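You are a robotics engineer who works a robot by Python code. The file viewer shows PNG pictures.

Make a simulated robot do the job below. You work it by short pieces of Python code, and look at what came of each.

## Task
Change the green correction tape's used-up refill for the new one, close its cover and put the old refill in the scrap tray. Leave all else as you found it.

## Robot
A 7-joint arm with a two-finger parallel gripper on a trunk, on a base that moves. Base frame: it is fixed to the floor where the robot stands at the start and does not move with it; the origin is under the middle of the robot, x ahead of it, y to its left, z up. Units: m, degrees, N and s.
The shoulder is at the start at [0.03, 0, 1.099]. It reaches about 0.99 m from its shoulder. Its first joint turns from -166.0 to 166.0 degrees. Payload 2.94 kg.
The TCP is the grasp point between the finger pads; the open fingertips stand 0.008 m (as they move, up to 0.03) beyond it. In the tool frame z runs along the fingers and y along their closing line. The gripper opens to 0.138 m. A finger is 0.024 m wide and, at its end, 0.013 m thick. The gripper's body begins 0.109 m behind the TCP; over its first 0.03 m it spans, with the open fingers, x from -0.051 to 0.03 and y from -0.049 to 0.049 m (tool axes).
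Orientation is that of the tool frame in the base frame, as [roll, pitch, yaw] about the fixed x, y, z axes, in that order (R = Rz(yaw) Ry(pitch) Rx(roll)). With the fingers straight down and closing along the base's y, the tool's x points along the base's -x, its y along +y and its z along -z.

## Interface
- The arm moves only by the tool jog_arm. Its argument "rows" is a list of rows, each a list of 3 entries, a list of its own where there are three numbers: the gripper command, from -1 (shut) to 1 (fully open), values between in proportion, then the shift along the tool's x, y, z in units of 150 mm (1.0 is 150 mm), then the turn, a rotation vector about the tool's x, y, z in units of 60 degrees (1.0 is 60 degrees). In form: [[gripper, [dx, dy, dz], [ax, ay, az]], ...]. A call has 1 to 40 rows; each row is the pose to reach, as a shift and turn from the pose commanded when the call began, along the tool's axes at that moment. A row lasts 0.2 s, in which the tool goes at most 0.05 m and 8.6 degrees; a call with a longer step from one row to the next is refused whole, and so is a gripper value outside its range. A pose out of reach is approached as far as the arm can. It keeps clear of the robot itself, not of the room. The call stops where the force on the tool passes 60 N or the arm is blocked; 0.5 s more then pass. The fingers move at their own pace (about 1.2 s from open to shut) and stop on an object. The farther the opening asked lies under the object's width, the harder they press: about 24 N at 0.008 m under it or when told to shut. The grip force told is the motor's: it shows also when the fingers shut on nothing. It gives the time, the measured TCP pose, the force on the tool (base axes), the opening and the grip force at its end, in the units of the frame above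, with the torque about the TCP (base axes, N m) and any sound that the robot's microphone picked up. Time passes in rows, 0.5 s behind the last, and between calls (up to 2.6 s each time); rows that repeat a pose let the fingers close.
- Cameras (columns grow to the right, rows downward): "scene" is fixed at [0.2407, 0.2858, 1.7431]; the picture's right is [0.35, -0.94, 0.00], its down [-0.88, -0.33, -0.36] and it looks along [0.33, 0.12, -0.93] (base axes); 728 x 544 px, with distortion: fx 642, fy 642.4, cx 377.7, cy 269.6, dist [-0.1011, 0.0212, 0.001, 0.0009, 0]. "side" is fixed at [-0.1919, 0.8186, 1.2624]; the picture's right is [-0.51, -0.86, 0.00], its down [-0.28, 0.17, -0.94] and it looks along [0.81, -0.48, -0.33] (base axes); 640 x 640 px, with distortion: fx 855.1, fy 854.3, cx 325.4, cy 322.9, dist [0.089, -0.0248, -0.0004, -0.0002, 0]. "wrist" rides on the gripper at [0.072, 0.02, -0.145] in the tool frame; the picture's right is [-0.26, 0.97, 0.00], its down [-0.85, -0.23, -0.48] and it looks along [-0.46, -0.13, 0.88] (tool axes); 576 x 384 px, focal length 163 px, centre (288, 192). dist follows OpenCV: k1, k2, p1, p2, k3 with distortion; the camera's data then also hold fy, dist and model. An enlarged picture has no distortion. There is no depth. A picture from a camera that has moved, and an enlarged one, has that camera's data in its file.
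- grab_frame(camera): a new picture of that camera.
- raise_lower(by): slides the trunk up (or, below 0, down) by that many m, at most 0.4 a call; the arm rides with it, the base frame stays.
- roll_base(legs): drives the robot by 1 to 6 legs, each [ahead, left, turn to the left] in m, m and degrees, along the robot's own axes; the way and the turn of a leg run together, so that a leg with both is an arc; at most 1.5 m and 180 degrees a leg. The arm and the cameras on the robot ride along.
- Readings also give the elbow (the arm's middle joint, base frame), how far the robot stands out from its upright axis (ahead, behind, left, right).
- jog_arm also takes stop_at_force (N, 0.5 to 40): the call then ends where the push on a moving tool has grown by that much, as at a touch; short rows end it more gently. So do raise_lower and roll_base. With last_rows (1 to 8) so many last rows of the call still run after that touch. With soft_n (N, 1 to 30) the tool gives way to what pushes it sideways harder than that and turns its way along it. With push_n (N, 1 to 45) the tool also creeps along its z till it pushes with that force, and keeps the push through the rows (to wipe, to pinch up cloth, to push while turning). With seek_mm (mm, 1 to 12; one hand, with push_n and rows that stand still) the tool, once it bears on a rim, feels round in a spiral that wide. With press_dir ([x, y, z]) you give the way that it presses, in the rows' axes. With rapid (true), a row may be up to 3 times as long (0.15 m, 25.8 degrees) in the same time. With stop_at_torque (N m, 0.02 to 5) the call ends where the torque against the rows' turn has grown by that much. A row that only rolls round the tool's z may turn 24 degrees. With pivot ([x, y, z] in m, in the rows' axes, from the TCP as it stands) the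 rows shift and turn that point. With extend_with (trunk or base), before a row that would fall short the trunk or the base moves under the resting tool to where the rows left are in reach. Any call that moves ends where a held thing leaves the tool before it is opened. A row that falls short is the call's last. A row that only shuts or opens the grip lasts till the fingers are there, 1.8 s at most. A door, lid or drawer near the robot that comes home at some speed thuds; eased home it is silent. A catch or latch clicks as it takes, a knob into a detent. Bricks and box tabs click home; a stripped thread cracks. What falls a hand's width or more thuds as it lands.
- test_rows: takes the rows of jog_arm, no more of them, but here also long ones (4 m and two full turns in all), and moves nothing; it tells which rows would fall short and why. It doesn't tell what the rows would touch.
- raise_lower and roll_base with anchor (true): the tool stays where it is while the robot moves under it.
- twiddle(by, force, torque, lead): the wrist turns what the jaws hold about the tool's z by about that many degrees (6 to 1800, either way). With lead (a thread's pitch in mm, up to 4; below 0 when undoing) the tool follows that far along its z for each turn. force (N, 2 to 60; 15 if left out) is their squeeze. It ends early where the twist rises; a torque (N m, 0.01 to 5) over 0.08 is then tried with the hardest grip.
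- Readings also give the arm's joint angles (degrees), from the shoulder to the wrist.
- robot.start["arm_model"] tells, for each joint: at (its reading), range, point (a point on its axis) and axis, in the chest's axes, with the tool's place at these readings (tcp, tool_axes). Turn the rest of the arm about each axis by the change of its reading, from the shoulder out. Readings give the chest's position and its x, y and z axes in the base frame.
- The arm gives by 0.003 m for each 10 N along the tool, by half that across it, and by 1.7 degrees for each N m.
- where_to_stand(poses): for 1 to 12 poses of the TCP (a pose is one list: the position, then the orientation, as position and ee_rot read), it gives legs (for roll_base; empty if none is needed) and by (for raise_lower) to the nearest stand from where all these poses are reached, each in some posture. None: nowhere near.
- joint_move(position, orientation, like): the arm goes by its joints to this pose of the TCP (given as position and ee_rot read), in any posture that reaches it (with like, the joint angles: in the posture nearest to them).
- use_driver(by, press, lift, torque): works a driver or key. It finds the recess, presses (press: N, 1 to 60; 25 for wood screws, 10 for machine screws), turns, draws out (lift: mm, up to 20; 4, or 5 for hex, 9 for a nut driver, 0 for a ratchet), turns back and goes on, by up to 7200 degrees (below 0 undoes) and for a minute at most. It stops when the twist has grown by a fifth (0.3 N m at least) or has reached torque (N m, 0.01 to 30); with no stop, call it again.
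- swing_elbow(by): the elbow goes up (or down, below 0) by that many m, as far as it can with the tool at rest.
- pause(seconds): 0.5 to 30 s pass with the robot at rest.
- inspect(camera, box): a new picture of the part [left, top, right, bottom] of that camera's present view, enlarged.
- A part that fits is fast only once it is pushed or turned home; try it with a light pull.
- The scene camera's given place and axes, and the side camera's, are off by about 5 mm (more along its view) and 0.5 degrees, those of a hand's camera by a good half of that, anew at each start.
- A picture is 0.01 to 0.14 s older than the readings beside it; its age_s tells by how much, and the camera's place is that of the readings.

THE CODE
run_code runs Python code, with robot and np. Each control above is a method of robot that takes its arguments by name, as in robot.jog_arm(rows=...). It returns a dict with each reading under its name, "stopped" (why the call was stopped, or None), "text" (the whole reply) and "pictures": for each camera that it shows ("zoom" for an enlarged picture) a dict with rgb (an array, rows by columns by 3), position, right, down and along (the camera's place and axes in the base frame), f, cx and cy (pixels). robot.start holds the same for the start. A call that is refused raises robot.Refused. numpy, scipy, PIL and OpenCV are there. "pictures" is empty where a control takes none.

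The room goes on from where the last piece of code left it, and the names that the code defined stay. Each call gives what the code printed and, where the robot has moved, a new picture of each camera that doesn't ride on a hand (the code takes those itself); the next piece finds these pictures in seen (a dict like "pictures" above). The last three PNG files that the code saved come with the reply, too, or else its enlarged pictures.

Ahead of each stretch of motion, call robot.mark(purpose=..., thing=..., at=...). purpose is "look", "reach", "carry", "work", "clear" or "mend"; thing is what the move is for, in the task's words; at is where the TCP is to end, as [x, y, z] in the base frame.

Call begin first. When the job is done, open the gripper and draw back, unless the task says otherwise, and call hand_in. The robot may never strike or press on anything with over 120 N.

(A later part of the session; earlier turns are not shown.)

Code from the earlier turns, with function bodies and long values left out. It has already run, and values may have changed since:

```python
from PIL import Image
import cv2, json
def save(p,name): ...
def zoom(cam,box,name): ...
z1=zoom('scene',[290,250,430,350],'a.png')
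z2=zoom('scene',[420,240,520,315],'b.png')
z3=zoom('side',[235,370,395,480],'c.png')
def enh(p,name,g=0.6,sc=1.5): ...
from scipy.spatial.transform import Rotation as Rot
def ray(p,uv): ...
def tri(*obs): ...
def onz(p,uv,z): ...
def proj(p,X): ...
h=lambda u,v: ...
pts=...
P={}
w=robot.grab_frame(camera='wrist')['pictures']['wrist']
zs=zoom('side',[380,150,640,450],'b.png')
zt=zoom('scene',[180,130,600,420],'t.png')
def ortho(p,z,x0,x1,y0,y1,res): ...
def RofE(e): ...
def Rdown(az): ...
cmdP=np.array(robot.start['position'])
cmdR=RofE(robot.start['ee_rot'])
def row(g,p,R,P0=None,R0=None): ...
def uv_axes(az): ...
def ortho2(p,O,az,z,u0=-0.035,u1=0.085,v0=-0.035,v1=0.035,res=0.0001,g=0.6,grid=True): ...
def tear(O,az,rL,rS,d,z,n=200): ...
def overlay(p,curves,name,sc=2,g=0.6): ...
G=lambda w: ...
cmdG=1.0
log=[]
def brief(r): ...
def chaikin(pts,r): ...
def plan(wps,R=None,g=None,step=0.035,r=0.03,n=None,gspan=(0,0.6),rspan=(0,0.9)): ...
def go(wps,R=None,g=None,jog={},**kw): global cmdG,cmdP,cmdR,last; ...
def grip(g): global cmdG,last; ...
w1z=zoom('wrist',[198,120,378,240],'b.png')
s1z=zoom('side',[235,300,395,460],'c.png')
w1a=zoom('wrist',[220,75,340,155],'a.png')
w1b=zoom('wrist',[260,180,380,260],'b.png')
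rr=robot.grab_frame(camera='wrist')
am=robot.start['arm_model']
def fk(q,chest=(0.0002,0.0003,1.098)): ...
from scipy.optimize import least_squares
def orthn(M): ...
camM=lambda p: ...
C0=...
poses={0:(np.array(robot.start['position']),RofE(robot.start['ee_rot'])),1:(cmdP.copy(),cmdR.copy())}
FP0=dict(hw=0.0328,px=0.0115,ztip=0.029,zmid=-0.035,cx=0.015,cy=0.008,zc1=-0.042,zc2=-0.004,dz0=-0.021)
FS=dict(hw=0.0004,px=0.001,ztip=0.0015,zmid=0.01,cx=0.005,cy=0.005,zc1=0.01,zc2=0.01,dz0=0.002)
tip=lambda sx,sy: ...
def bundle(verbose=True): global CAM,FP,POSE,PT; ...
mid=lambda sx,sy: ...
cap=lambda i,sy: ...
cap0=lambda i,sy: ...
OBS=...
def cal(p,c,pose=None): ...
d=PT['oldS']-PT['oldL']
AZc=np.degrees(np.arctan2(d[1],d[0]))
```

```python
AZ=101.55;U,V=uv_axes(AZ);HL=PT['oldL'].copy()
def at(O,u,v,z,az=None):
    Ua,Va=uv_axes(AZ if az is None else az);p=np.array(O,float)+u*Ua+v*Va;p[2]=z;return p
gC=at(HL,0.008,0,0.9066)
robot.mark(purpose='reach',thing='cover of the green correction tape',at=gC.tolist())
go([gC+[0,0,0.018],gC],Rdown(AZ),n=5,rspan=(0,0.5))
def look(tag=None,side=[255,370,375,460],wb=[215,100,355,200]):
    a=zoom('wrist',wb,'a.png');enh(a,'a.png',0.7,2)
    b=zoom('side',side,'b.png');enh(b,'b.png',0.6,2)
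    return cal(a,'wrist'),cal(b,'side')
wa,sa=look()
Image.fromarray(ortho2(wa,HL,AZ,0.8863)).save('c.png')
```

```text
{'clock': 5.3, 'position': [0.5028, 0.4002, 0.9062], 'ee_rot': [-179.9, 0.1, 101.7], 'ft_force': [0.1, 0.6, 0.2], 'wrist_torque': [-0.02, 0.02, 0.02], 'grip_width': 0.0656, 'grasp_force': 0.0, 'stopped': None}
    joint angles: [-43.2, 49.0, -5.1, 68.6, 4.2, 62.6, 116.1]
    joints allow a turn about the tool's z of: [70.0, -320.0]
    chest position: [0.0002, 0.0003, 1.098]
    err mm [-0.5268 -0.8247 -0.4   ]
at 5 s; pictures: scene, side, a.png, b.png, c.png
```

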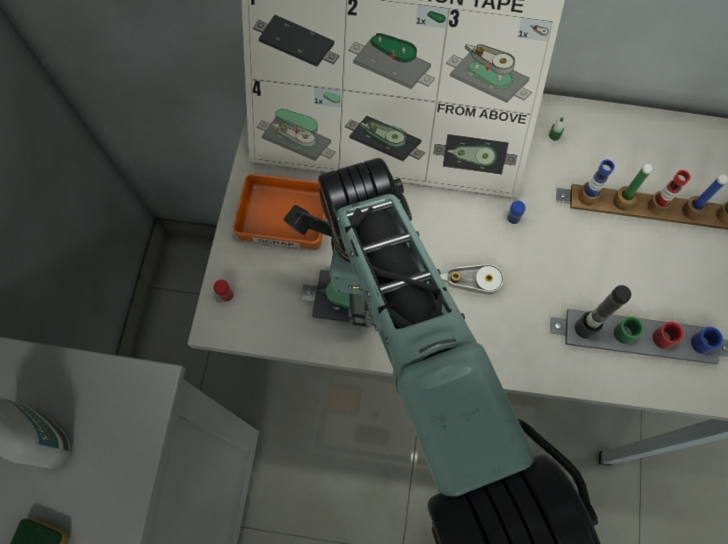

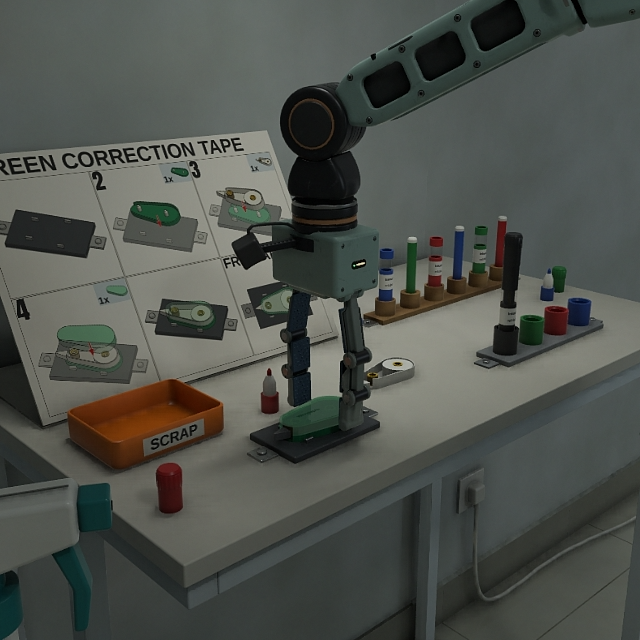

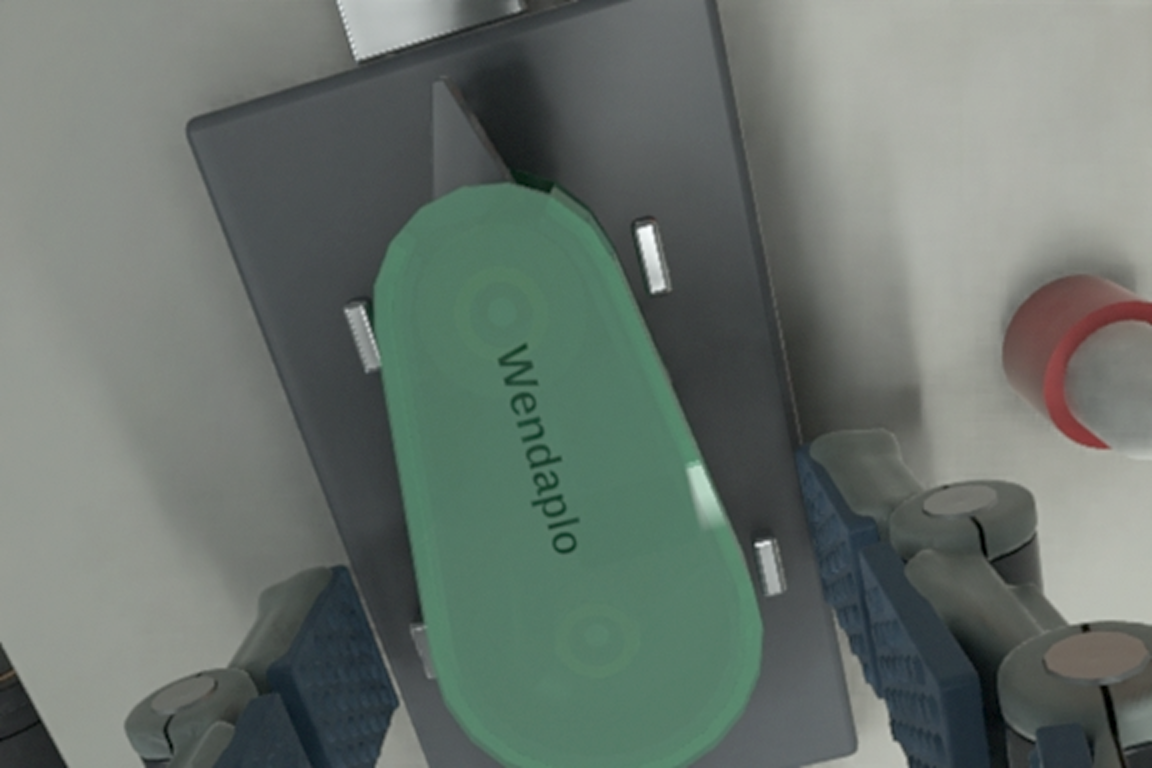

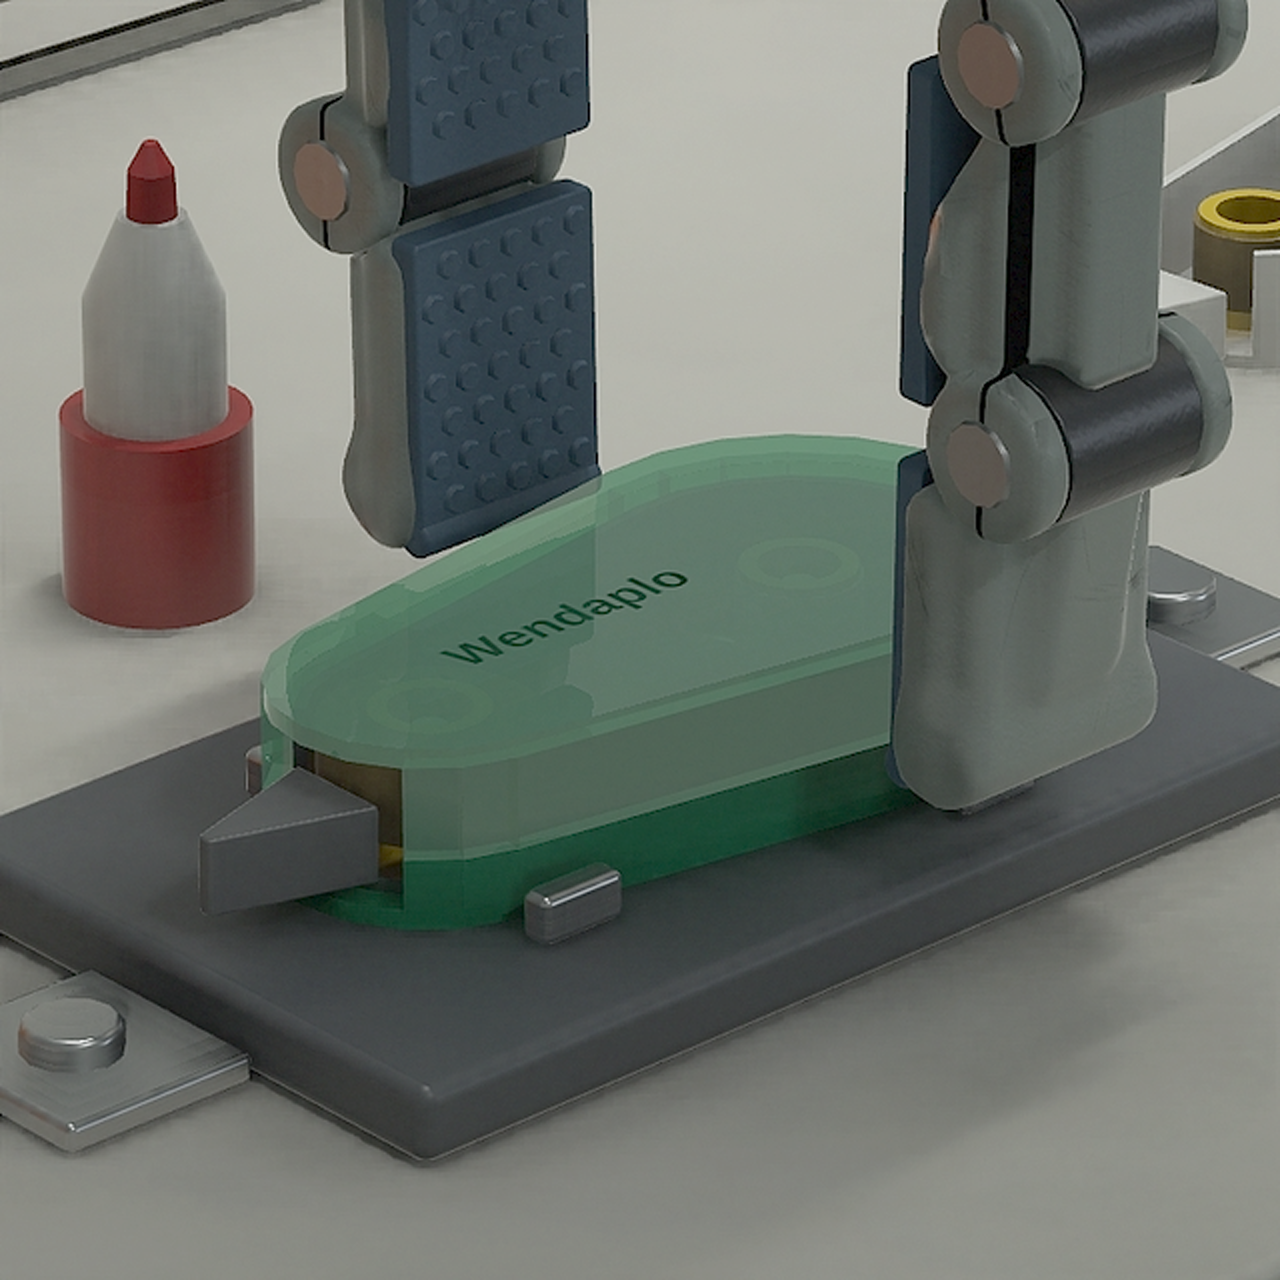

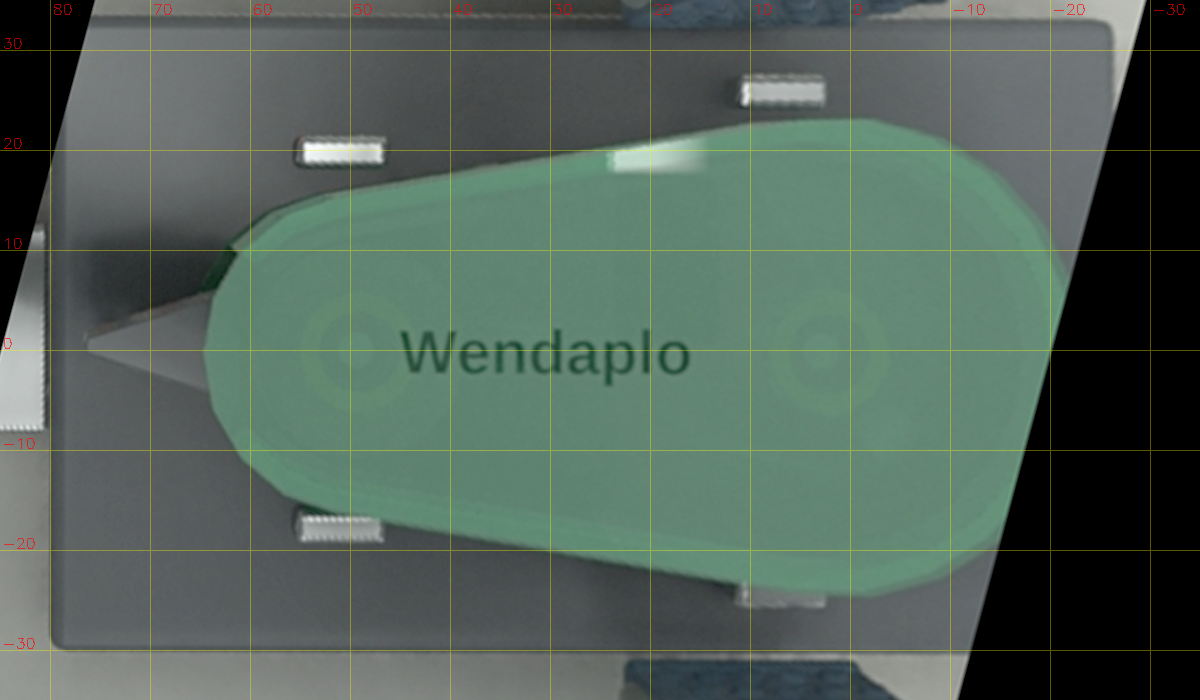

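```python
gC=gC-0.0006*V
robot.mark(purpose='reach',thing='cover of the green correction tape',at=gC.tolist())
def close_at(p,g=-1,n=4,R=None):
    global cmdP,cmdG,cmdR,last
    R=cmdR if R is None else R
    r=robot.jog_arm(rows=[row(g,p,R)]*n);cmdP=np.array(p);cmdG=g;cmdR=R;last=r;log.append(r);brief(r);return r
close_at(gC)
WB=[200,100,365,210]
wC0,sC0=look(wb=WB);poseC0=(cmdP.copy(),cmdR.copy())
Image.fromarray(ortho2(wC0,HL,AZ,0.8863)).save('c.png')
```

```text
{'clock': 6.6, 'position': [0.5019, 0.3997, 0.908], 'ee_rot': [-179.9, 0.1, 101.3], 'ft_force': [-0.3, 0.0, 0.3], 'wrist_torque': [-0.06, 0.06, -0.2], 'grip_width': 0.0476, 'grasp_force': 23.6, 'stopped': None}
    mean force: [0.39, 0.17, 0.28]
    joint angles: [-43.2, 48.9, -5.2, 68.6, 4.4, 62.7, 116.4]
    joints allow a turn about the tool's z of: [70.0, -320.0]
    chest position: [0.0002, 0.0003, 1.098]
at 7 s; pictures: scene, side, a.png, b.png, c.png
```

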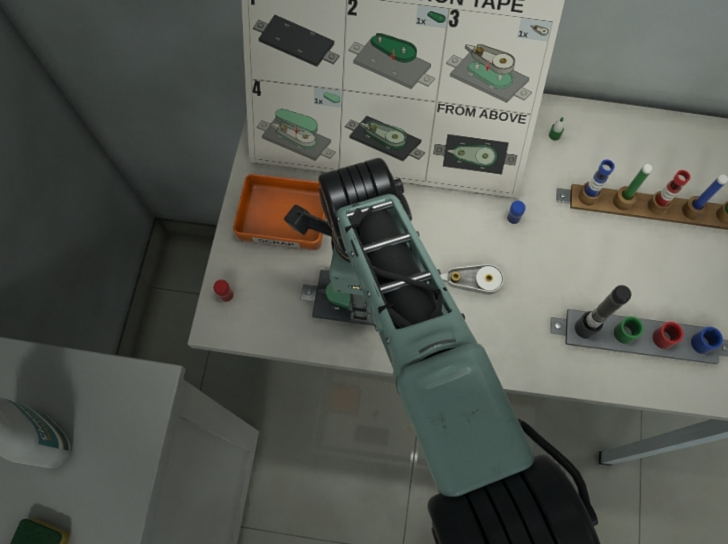

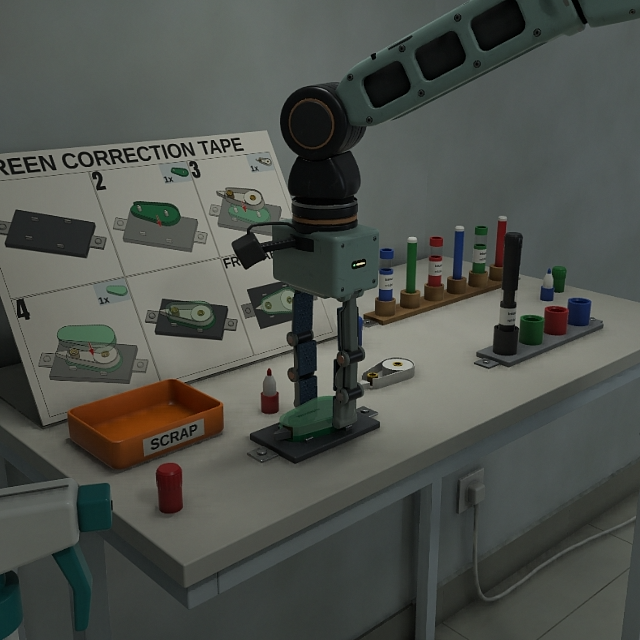

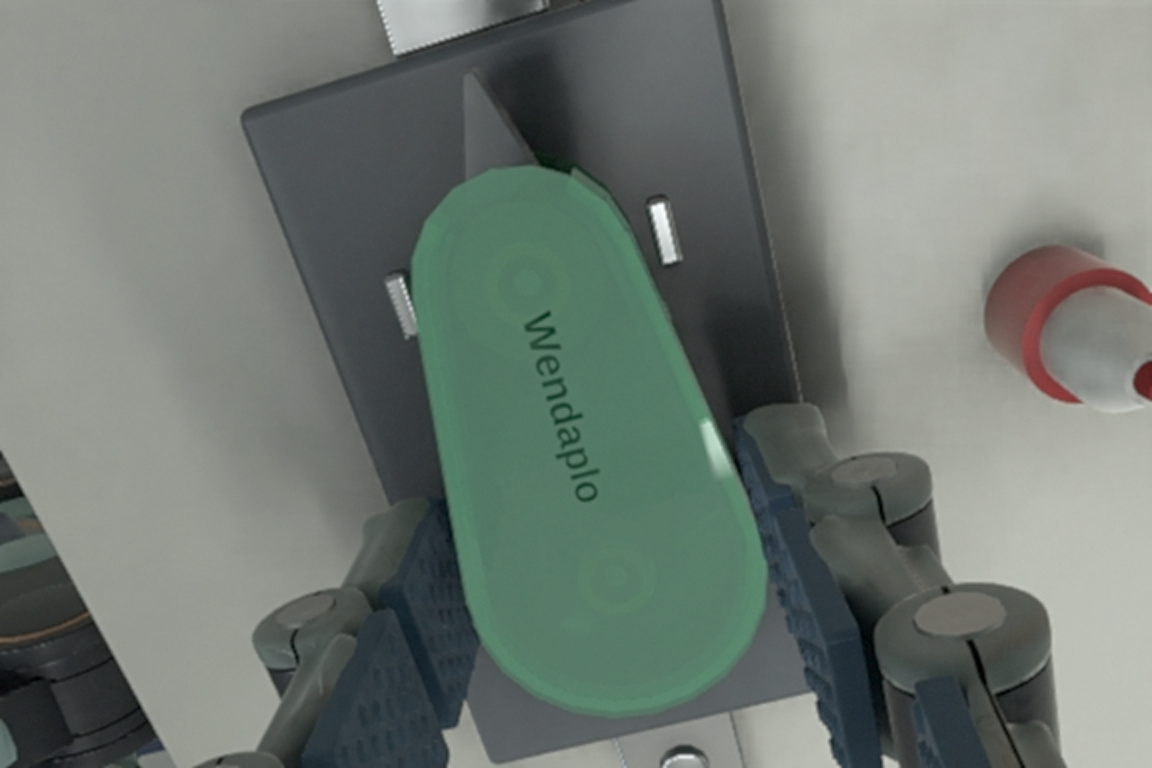

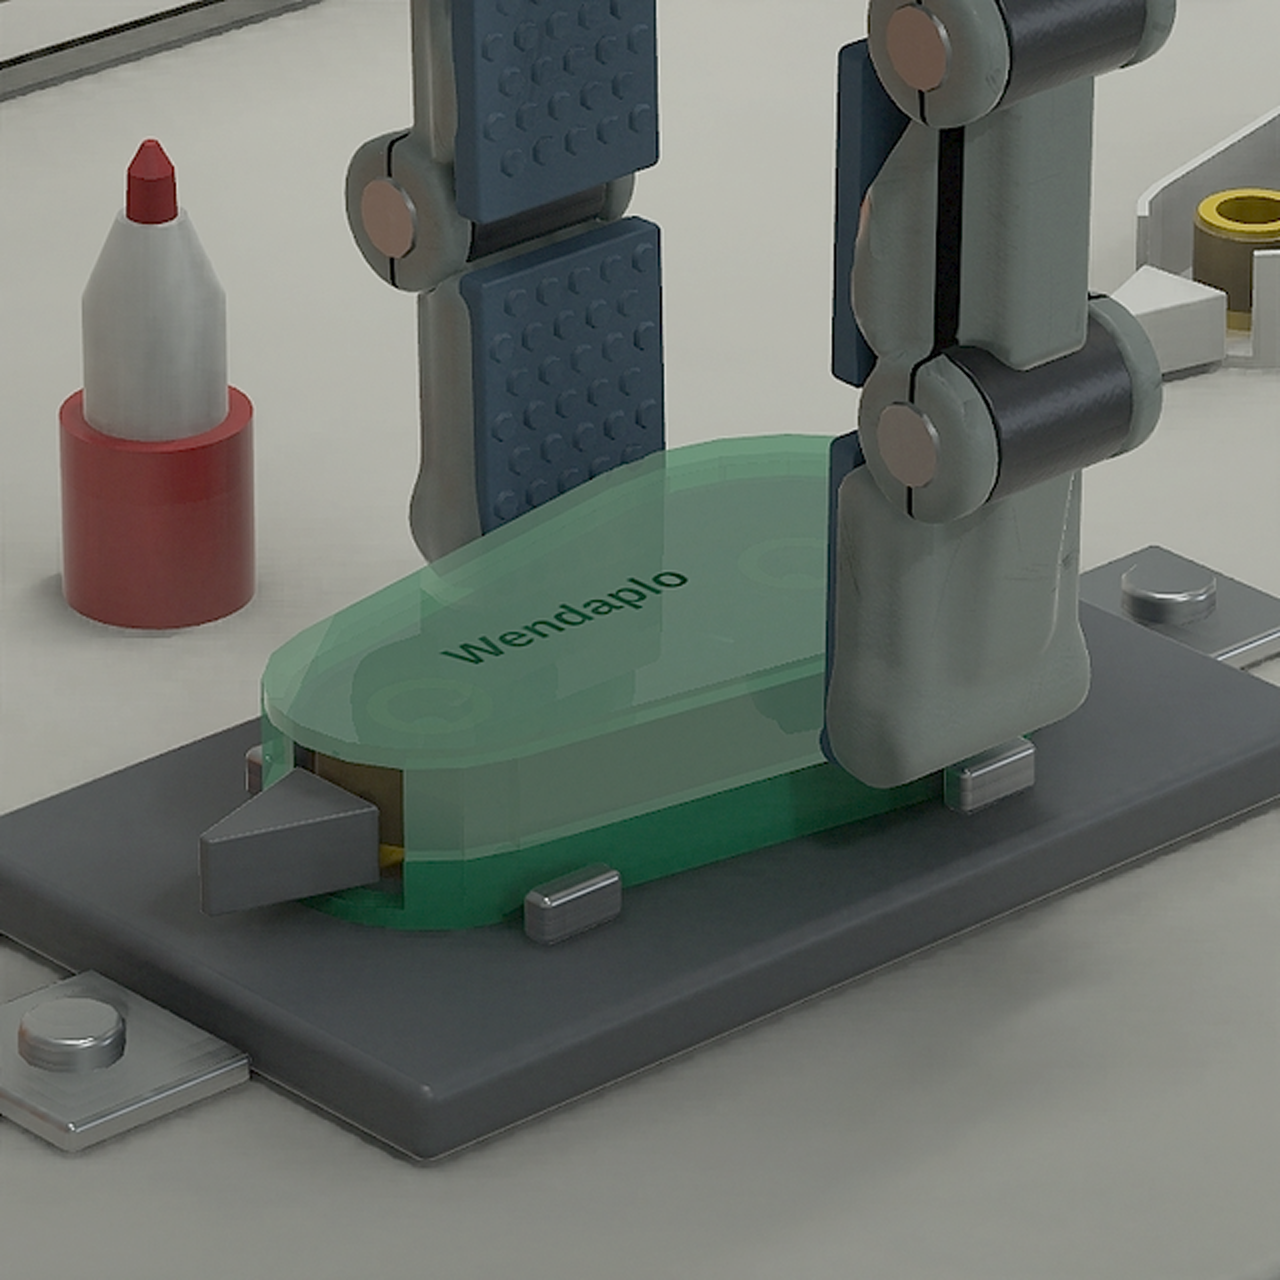

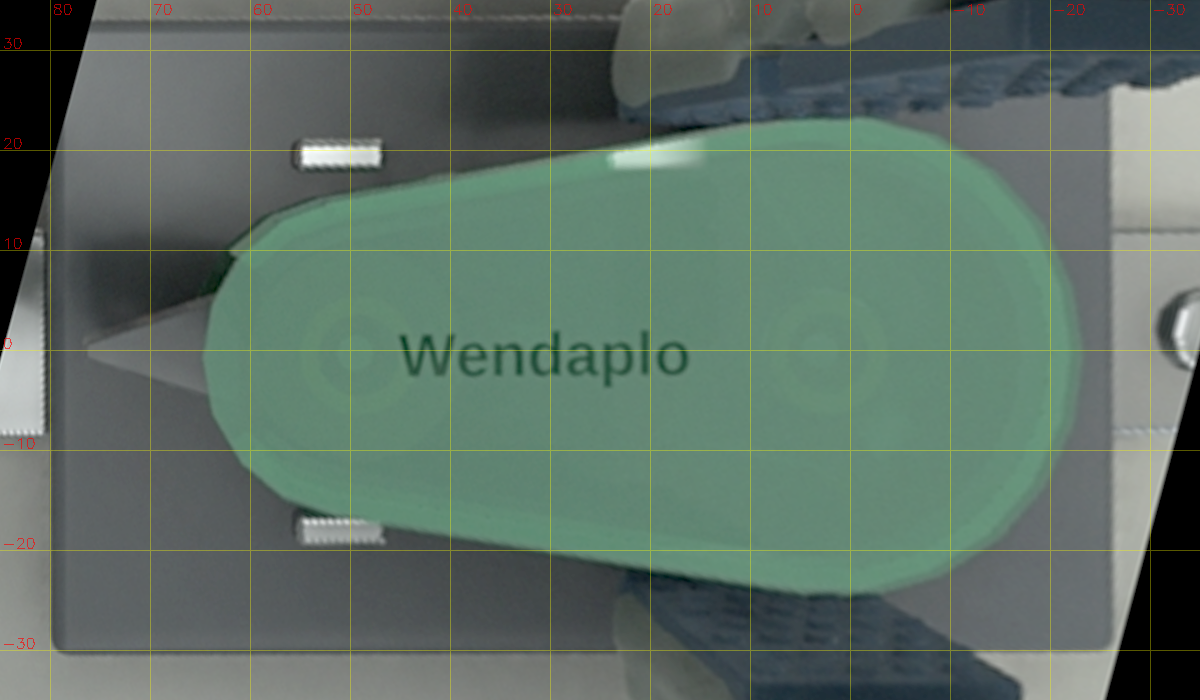

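```python
up=gC+[0,0,0.022]
robot.mark(purpose='work',thing='cover of the green correction tape',at=up.tolist())
go([up],n=8,jog=dict(stop_at_force=30))
wC1,sC1=look(wb=WB,side=[255,360,375,460])
Image.fromarray(ortho2(wC1,HL,AZ,0.8863+0.022)).save('c.png')
```

```text
{'clock': 8.6, 'position': [0.5033, 0.402, 0.9277], 'ee_rot': [-180.0, 0.1, 101.7], 'ft_force': [-0.6, -0.4, 0.5], 'wrist_torque': [-0.01, 0.0, 0.01], 'grip_width': 0.0476, 'grasp_force': 23.9, 'stopped': None}
    joint angles: [-43.2, 47.5, -5.3, 67.3, 4.2, 65.4, 116.2]
    joints allow a turn about the tool's z of: [70.0, -320.0]
    chest position: [0.0002, 0.0003, 1.098]
    heard: pop
    err mm [ 0.5611  1.0955 -0.9   ]
at 9 s; pictures: scene, side, a.png, b.png, c.png
```

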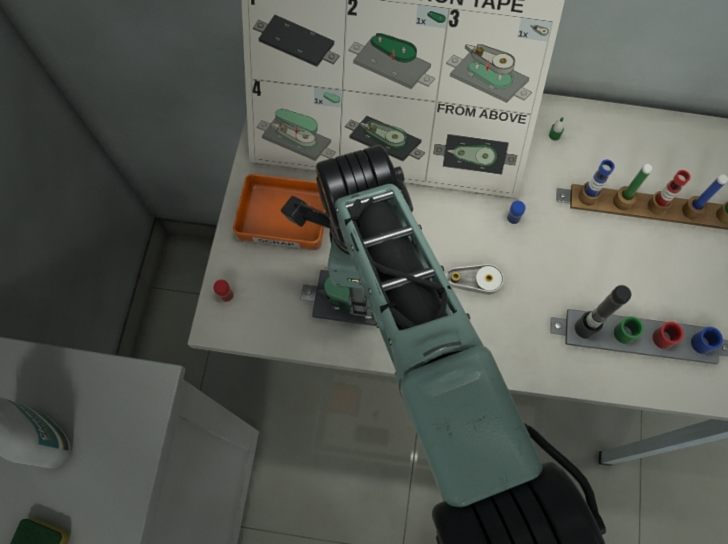

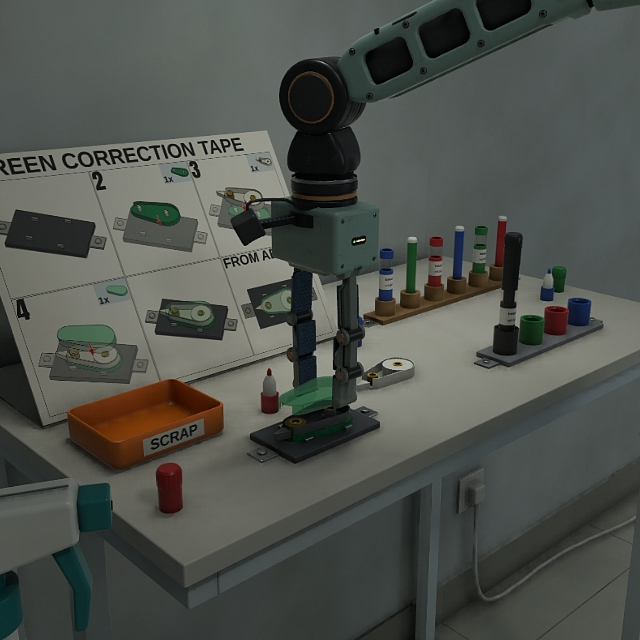

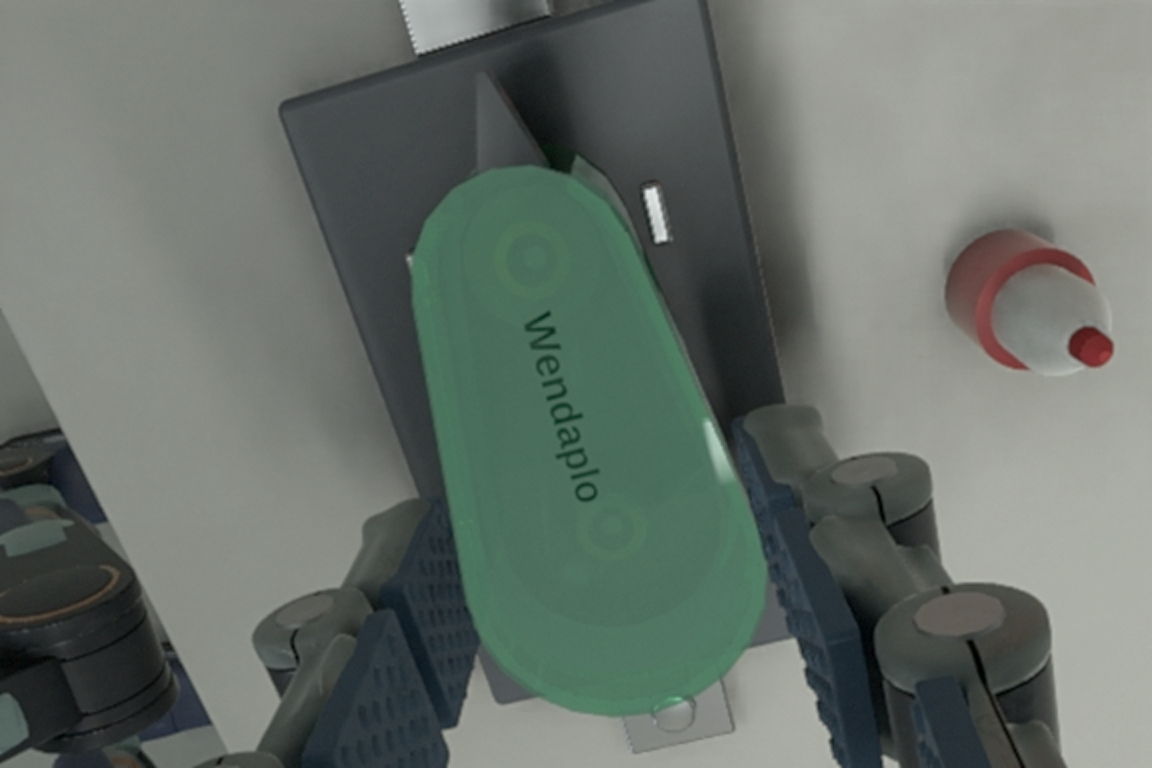

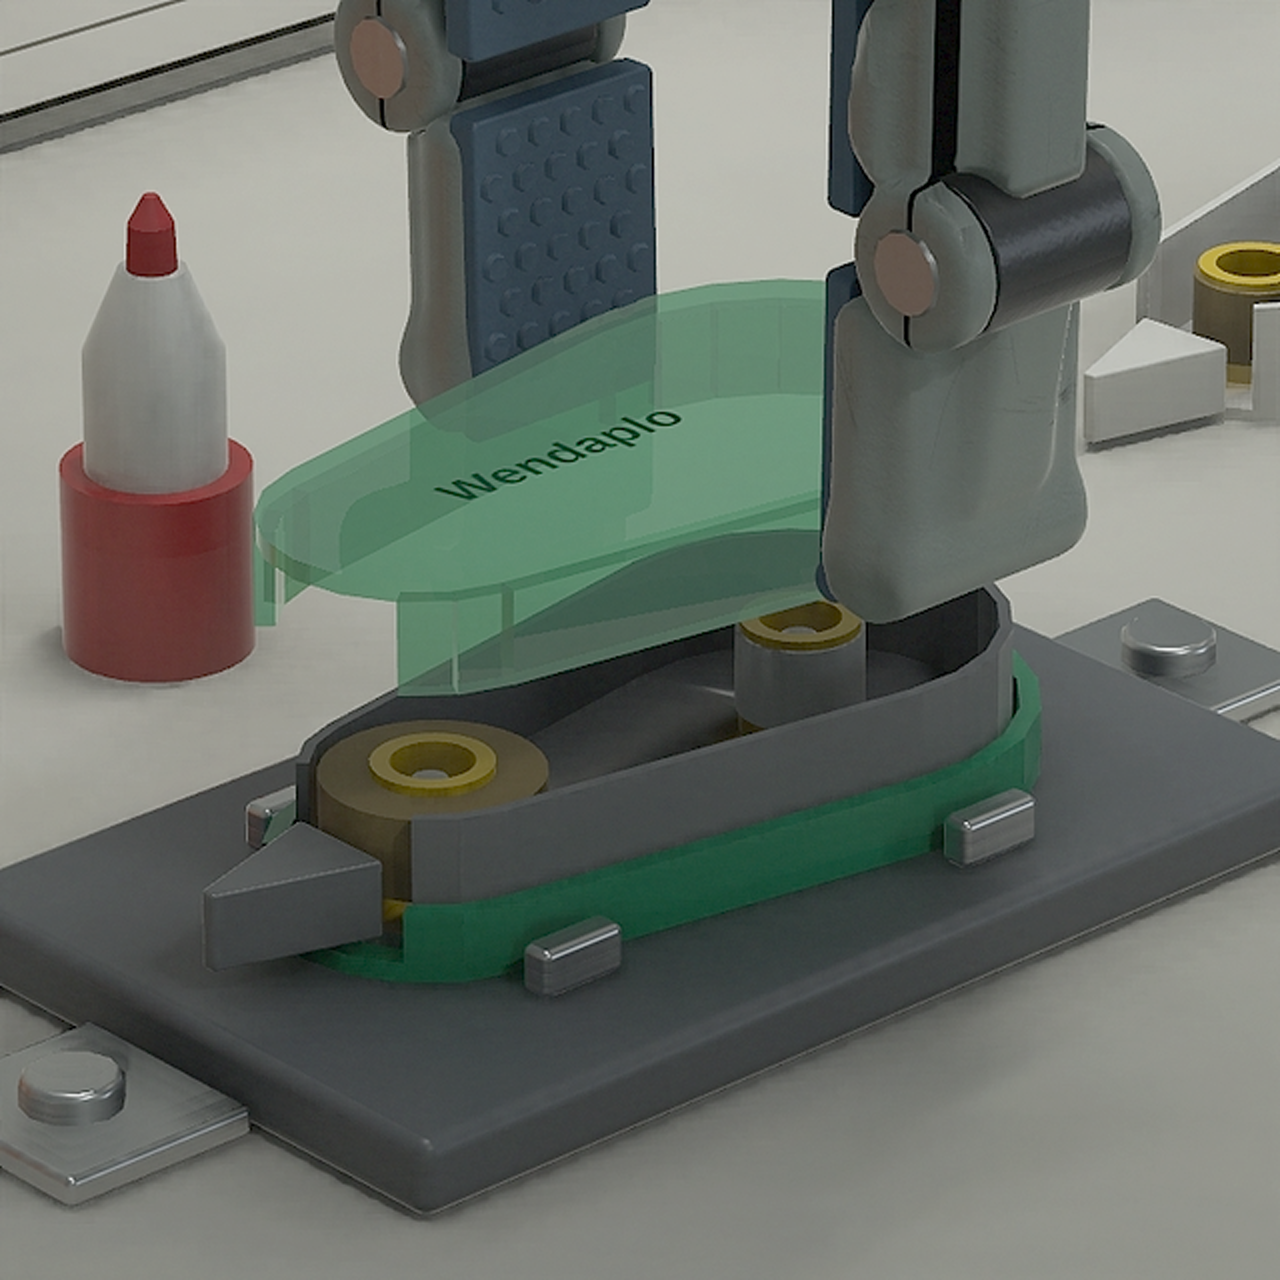

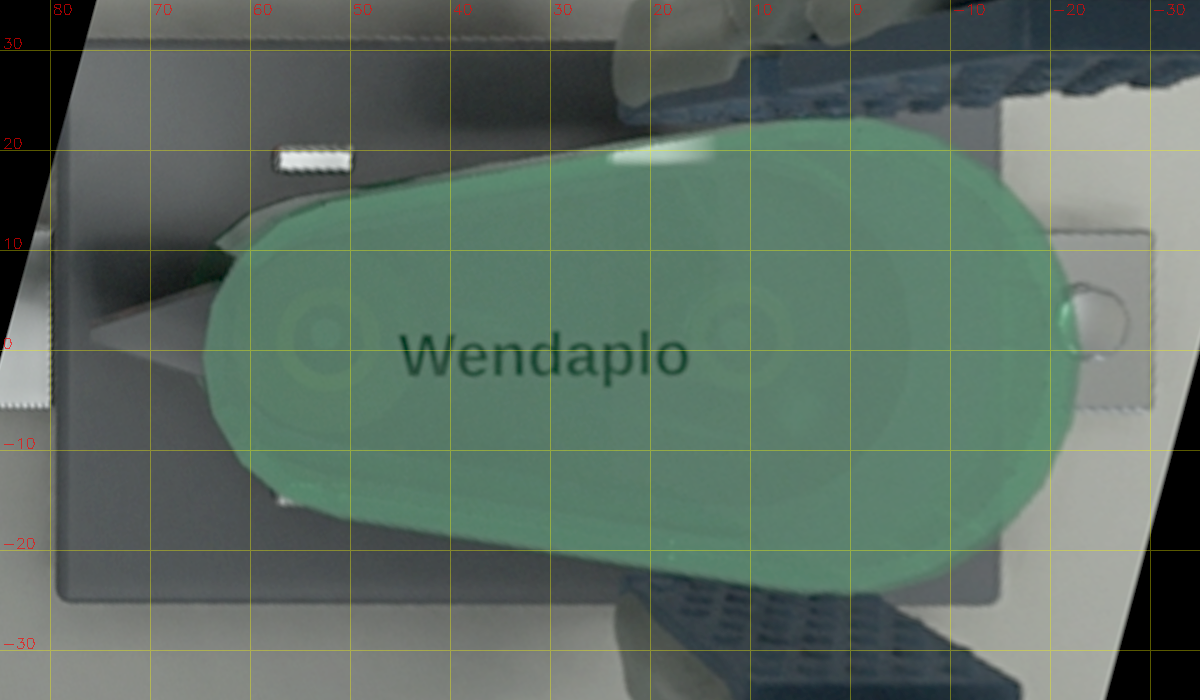

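```python
Image.fromarray(ortho2(cal(zt,'scene'),HL,AZ,0.860,u0=-0.33,u1=0.29,v0=-0.13,v1=0.22,res=0.0005,grid=False)).save('c.png')
ztc=cal(zt,'scene')
for n,uv in dict(edge1=(20,391),edge2=(420,443),redcap=(82,308),nib=(324,229)).items():
    q=onz(ztc,uv,0.86)-HL;print(n,round(q@U,3),round(q@V,3))
parkC=gC-0.125*U-0.042*V;parkC[2]=0.8913
robot.mark(purpose='carry',thing='cover of the green correction tape',at=parkC.tolist())
go([up+[0,0,0.006]-0.02*U,np.r_[parkC[:2],up[2]+0.004],parkC+[0,0,0.004]],r=0.025,step=0.03)
go([parkC-[0,0,0.0015]],n=4,jog=dict(stop_at_force=2.5))
wC2,sC2=look(wb=WB,side=[345,350,465,450])
```

```text
edge1 0.244 -0.1
edge2 -0.087 -0.097
redcap 0.21 -0.022
nib 0.017 0.078
{'clock': 10.8, 'position': [0.4875, 0.2694, 0.896], 'ee_rot': [-180.0, 0.1, 101.7], 'ft_force': [-0.1, -0.5, 0.1], 'wrist_torque': [-0.01, -0.01, -0.04], 'grip_width': 0.0476, 'grasp_force': 23.6, 'stopped': None}
    joint angles: [-35.2, 36.7, -6.4, 93.7, 4.9, 49.9, 105.2]
    joints allow a turn about the tool's z of: [100.0, -320.0]
    chest position: [0.0002, 0.0003, 1.098]
    err mm [ 0.8827 -0.6264  0.7   ]
{'clock': 12.4, 'position': [0.4865, 0.2695, 0.89], 'ee_rot': [-180.0, 0.1, 101.7], 'ft_force': [0.2, 0.7, 0.1], 'wrist_torque': [-0.02, 0.0, -0.01], 'grip_width': 0.0476, 'grasp_force': 24.0, 'stopped': "stopped in row 4: the force on the tool changed by as much as was asked; the commanded pose now lies on the row's line, as far along as the tool got"}
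    joint angles: [-35.2, 36.9, -6.4, 94.1, 4.9, 49.3, 105.2]
    joints allow a turn about the tool's z of: [100.0, -320.0]
    chest position: [0.0002, 0.0003, 1.0979]
    stopped in row 4: the force on the tool changed by as much as was asked; the commanded pose now lies on the row's line, as far along as the tool got
    err mm [-0.1173 -0.5264  0.2   ]
at 12 s; pictures: scene, side, c.png, a.png, b.png
```

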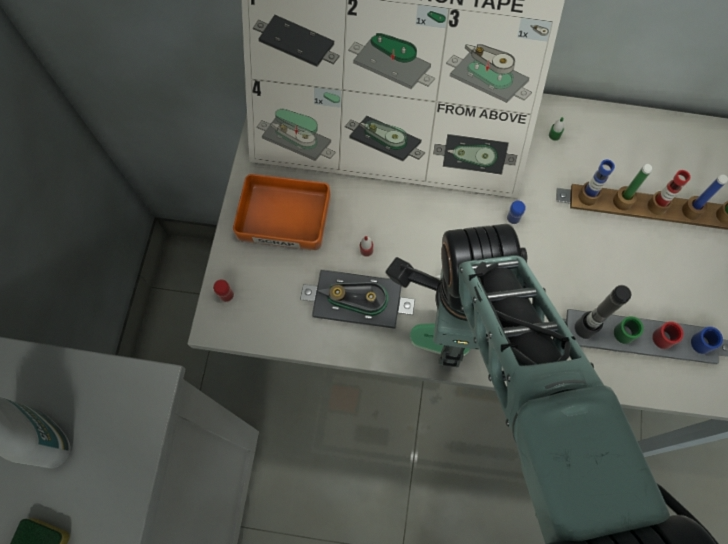

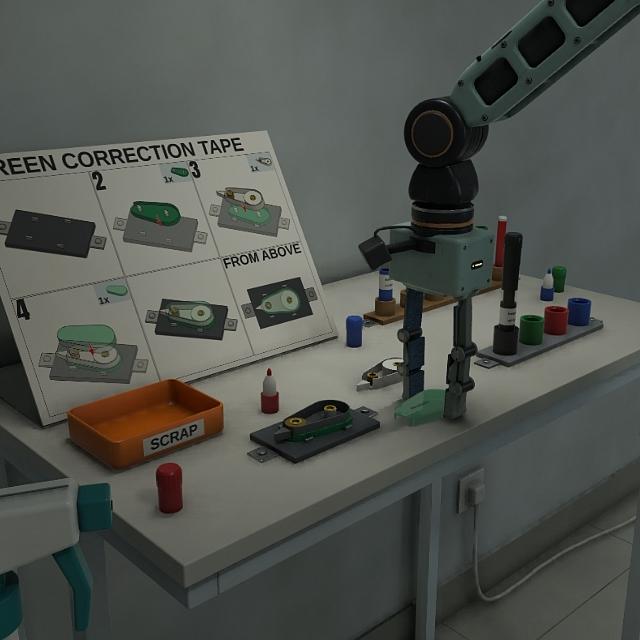

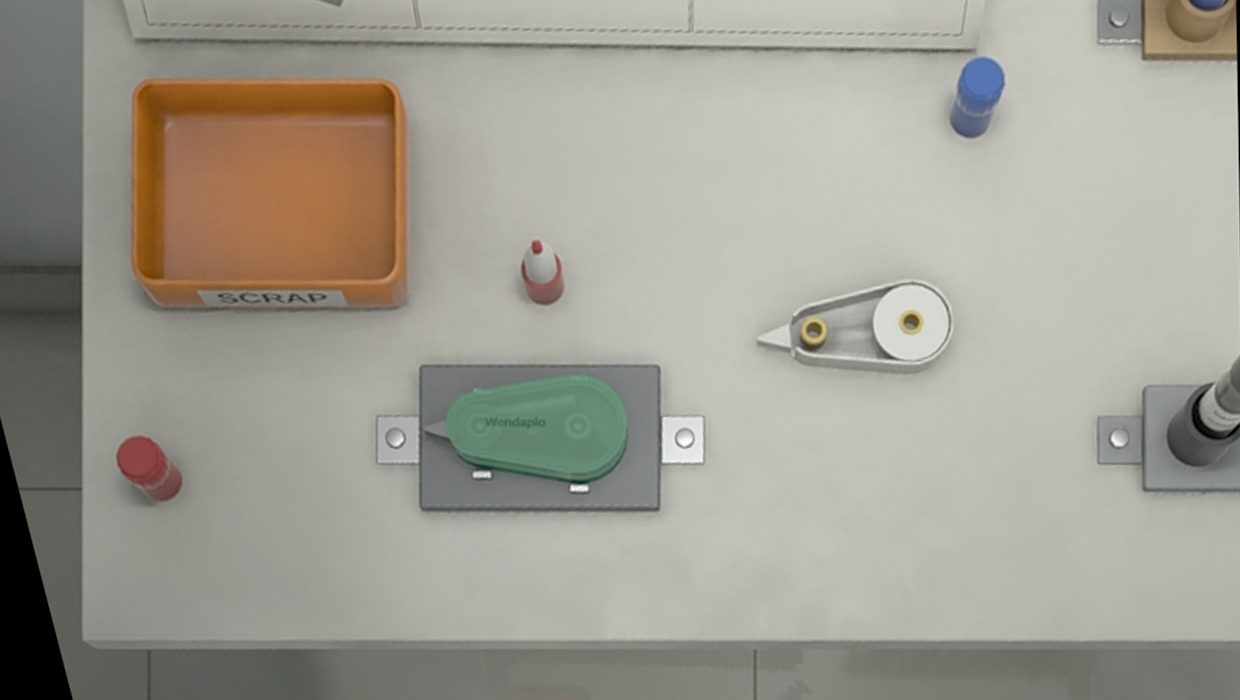

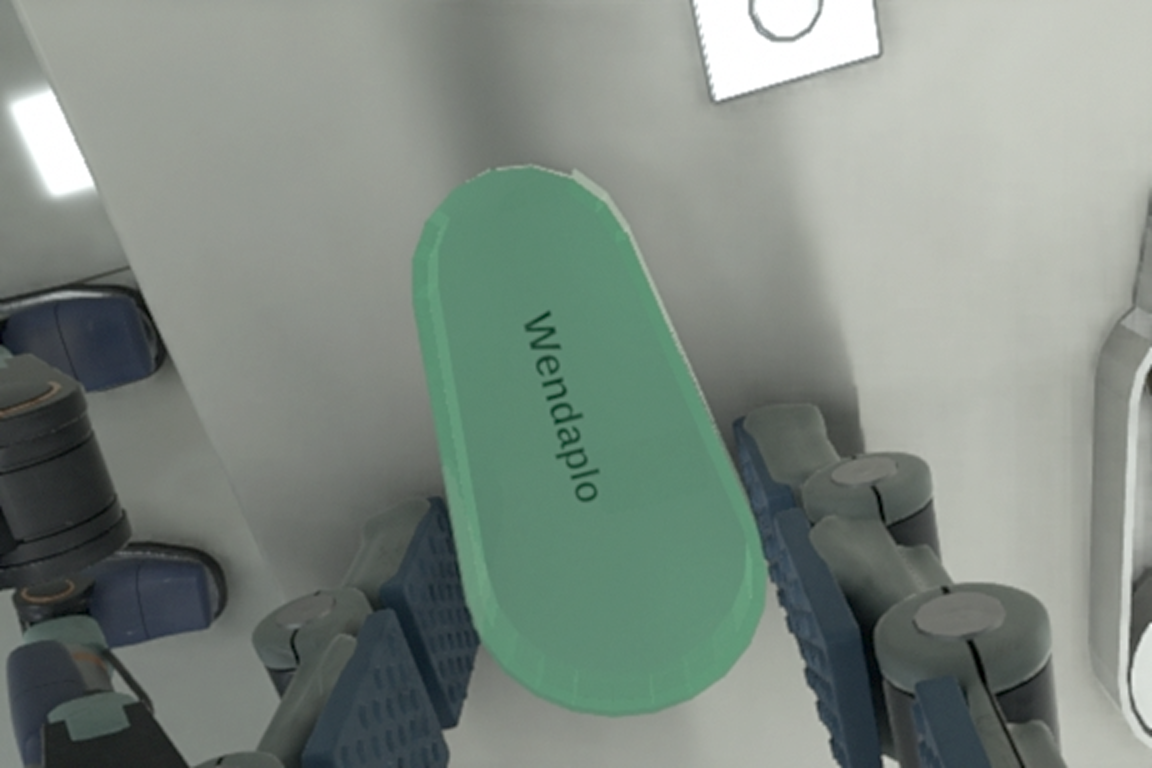

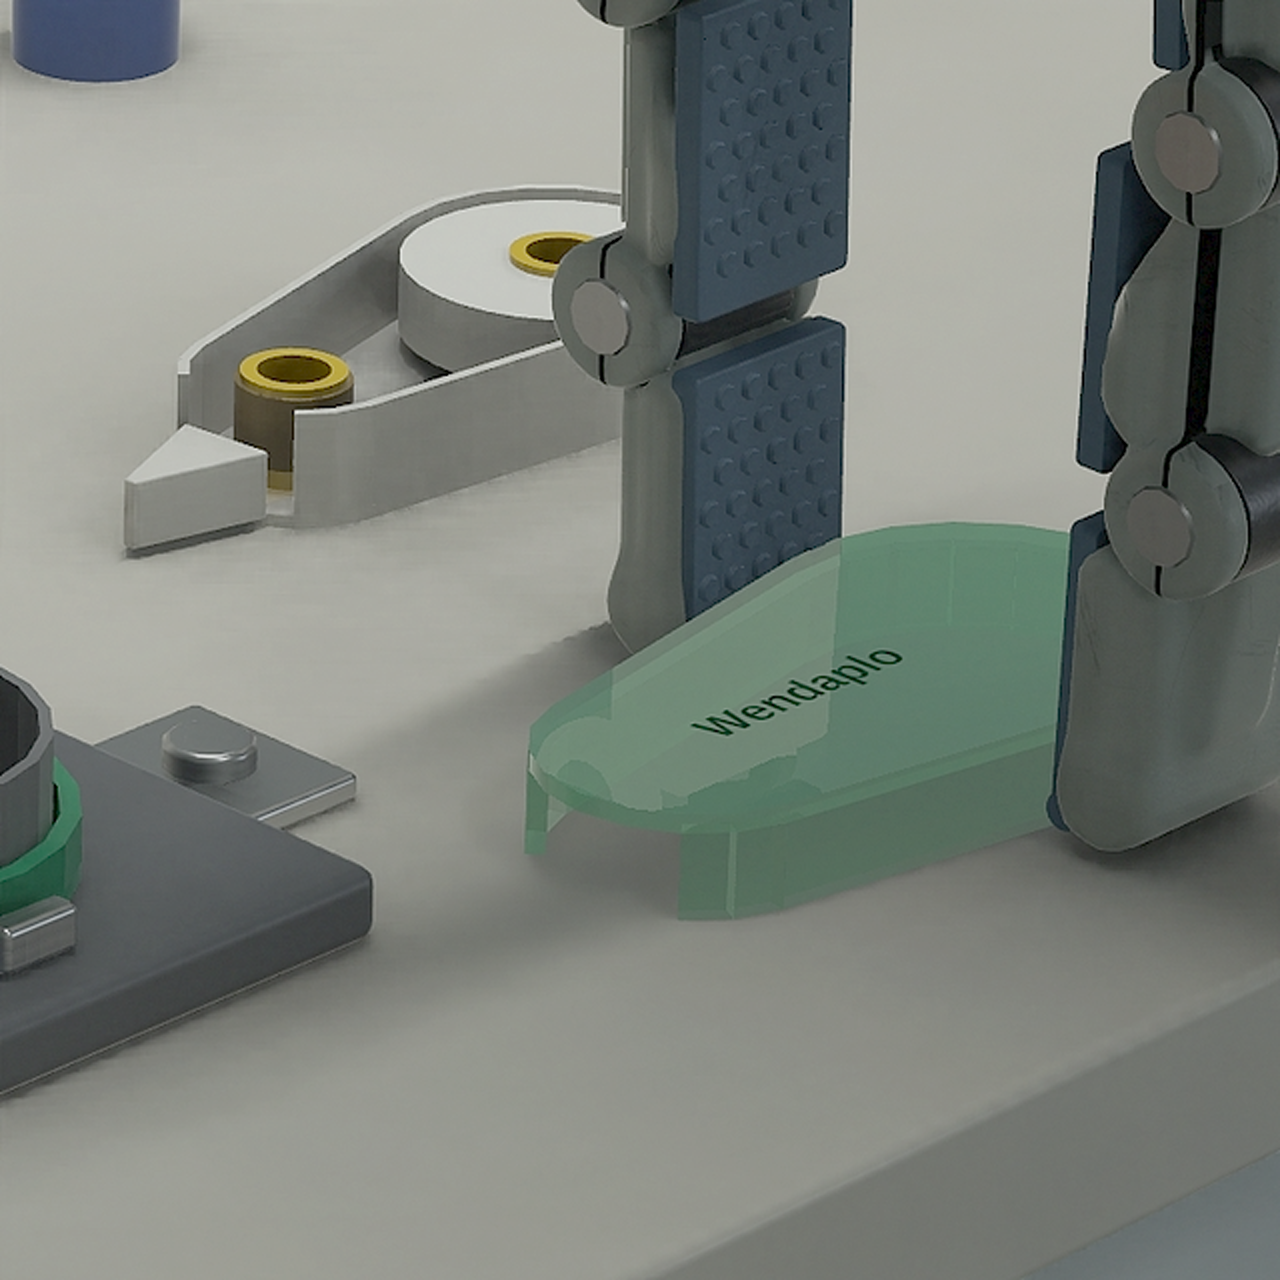

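```python
def capfit(p,obs,w_,R=None):
    R=cmdR if R is None else R
    def X(i,sy): return np.array([FP['cx' if i==1 else 'cx2'],sy*(w_/2+FP['cy' if i==1 else 'cy2']),FP['zc%d'%i]])
    return lambda tp: np.array([np.array(h(*uv))-proj(p,tp+R@X(i,sy)) for (i,sy),uv in obs.items()])*np.linalg.norm(tp-p['position'])/p['f']*1000
print(capfit(sC0,{(2,-1):(906,444),(1,-1):(916,52),(2,1):(387,216)},0.0476)(gC))
print(capfit(sC1,{(2,-1):(903,274),(2,1):(377,58)},0.0476)(up))
print(capfit(sC2,{(2,-1):(1158,527),(1,-1):(1186,152),(2,1):(598,316)},0.0476)(cmdP))
def campose():
    p=robot.grab_frame(camera='wrist')['pictures']['wrist'];R=camM(p)@C0['wrist'][1].T
    return p['position']-R@C0['wrist'][0],Rot.from_matrix(R).as_euler('xyz',degrees=True)
print(cmdP,campose(),fk(last['joint angles']))
for r_ in log: print(fk(r_['joint angles'])[0],r_['position'])
def rings(p,n=2,dbg=False):
    a=p['rgb'].astype(float);hsv=cv2.cvtColor(p['rgb'],cv2.COLOR_RGB2HSV)
    y=(a[...,0]+a[...,1])/2-a[...,2];y[(hsv[...,0]<15)|(hsv[...,0]>38)]=0
    y=cv2.GaussianBlur(y,(0,0),0.8);m=(y>0.62*np.sort(y.ravel())[-150]).astype(np.uint8)
    cs,hi=cv2.findContours(m,cv2.RETR_EXTERNAL,cv2.CHAIN_APPROX_NONE)
    cs=sorted(cs,key=lambda c:-cv2.contourArea(cv2.convexHull(c)))[:n]
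    es=[cv2.fitEllipse(c) for c in cs]
    if dbg: print(es)
    return [np.array(e[0]) for e in es]
def hubs(p,z,dbg=False):
    q=sorted([onz(p,c,z) for c in rings(p,dbg=dbg)],key=lambda x:x@U);d=q[1]-q[0]
    print('hubL',q[0],'u,v mm',((q[0]-HL)@U*1000).round(2),((q[0]-HL)@V*1000).round(2),'dist',(np.linalg.norm(d)*1000).round(2),'az',np.degrees(np.arctan2(d[1],d[0])).round(2))
    return q[0],np.degrees(np.arctan2(d[1],d[0]))
zo=zoom('scene',[310,265,400,330],'b.png');enh(zo,'b.png',sc=2);zo=cal(zo,'scene')
hubs(zo,0.8833,True);hubs(cal(z2,'scene'),0.873,True)
```

```text
[[-0.4979  0.1494]
 [-0.4861  0.5733]
 [ 0.5379  0.42  ]]
[[-0.9483 -0.2426]
 [-0.1782  0.1159]]
[[-0.0181 -1.1861]
 [-0.006  -1.3918]
 [ 0.5989 -0.861 ]]
[0.4866 0.27   0.8898] (array([0.4873, 0.2693, 0.8928]), array([-179.9832,    0.1997,  101.7161])) (array([0.4867, 0.269 , 0.891 ]), array([179.9917,   0.1227, 101.675 ]))
[0.5051 0.4033 0.944 ] [0.5035, 0.4033, 0.945]
[0.503  0.4012 0.9055] [0.5028, 0.4002, 0.9062]
[0.503  0.401  0.9067] [0.5019, 0.3997, 0.908]
[0.5038 0.4009 0.9293] [0.5033, 0.402, 0.9277]
[0.4876 0.2699 0.8948] [0.4875, 0.2694, 0.896]
[0.4867 0.269  0.891 ] [0.4865, 0.2695, 0.89]
[((220.3994140625, 225.41366577148438), (65.00341033935547, 68.44007110595703), 78.85877990722656), ((492.8843688964844, 260.3887023925781), (64.43660736083984, 67.57292175292969), 88.06595611572266)]
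hubL [0.5048 0.3932 0.8833] u,v mm -0.01 -0.09 dist 47.97 az 101.86
[((259.5007629394531, 261.3320007324219), (55.38274002075195, 60.10922622680664), 106.80420684814453), ((500.9514465332031, 273.9488830566406), (54.772560119628906, 59.360984802246094), 112.38752746582031)]
hubL [0.5909 0.2437 0.873 ] u,v mm -163.68 54.34 dist 48.02 az 106.34
at 12 s; pictures: b.png
```

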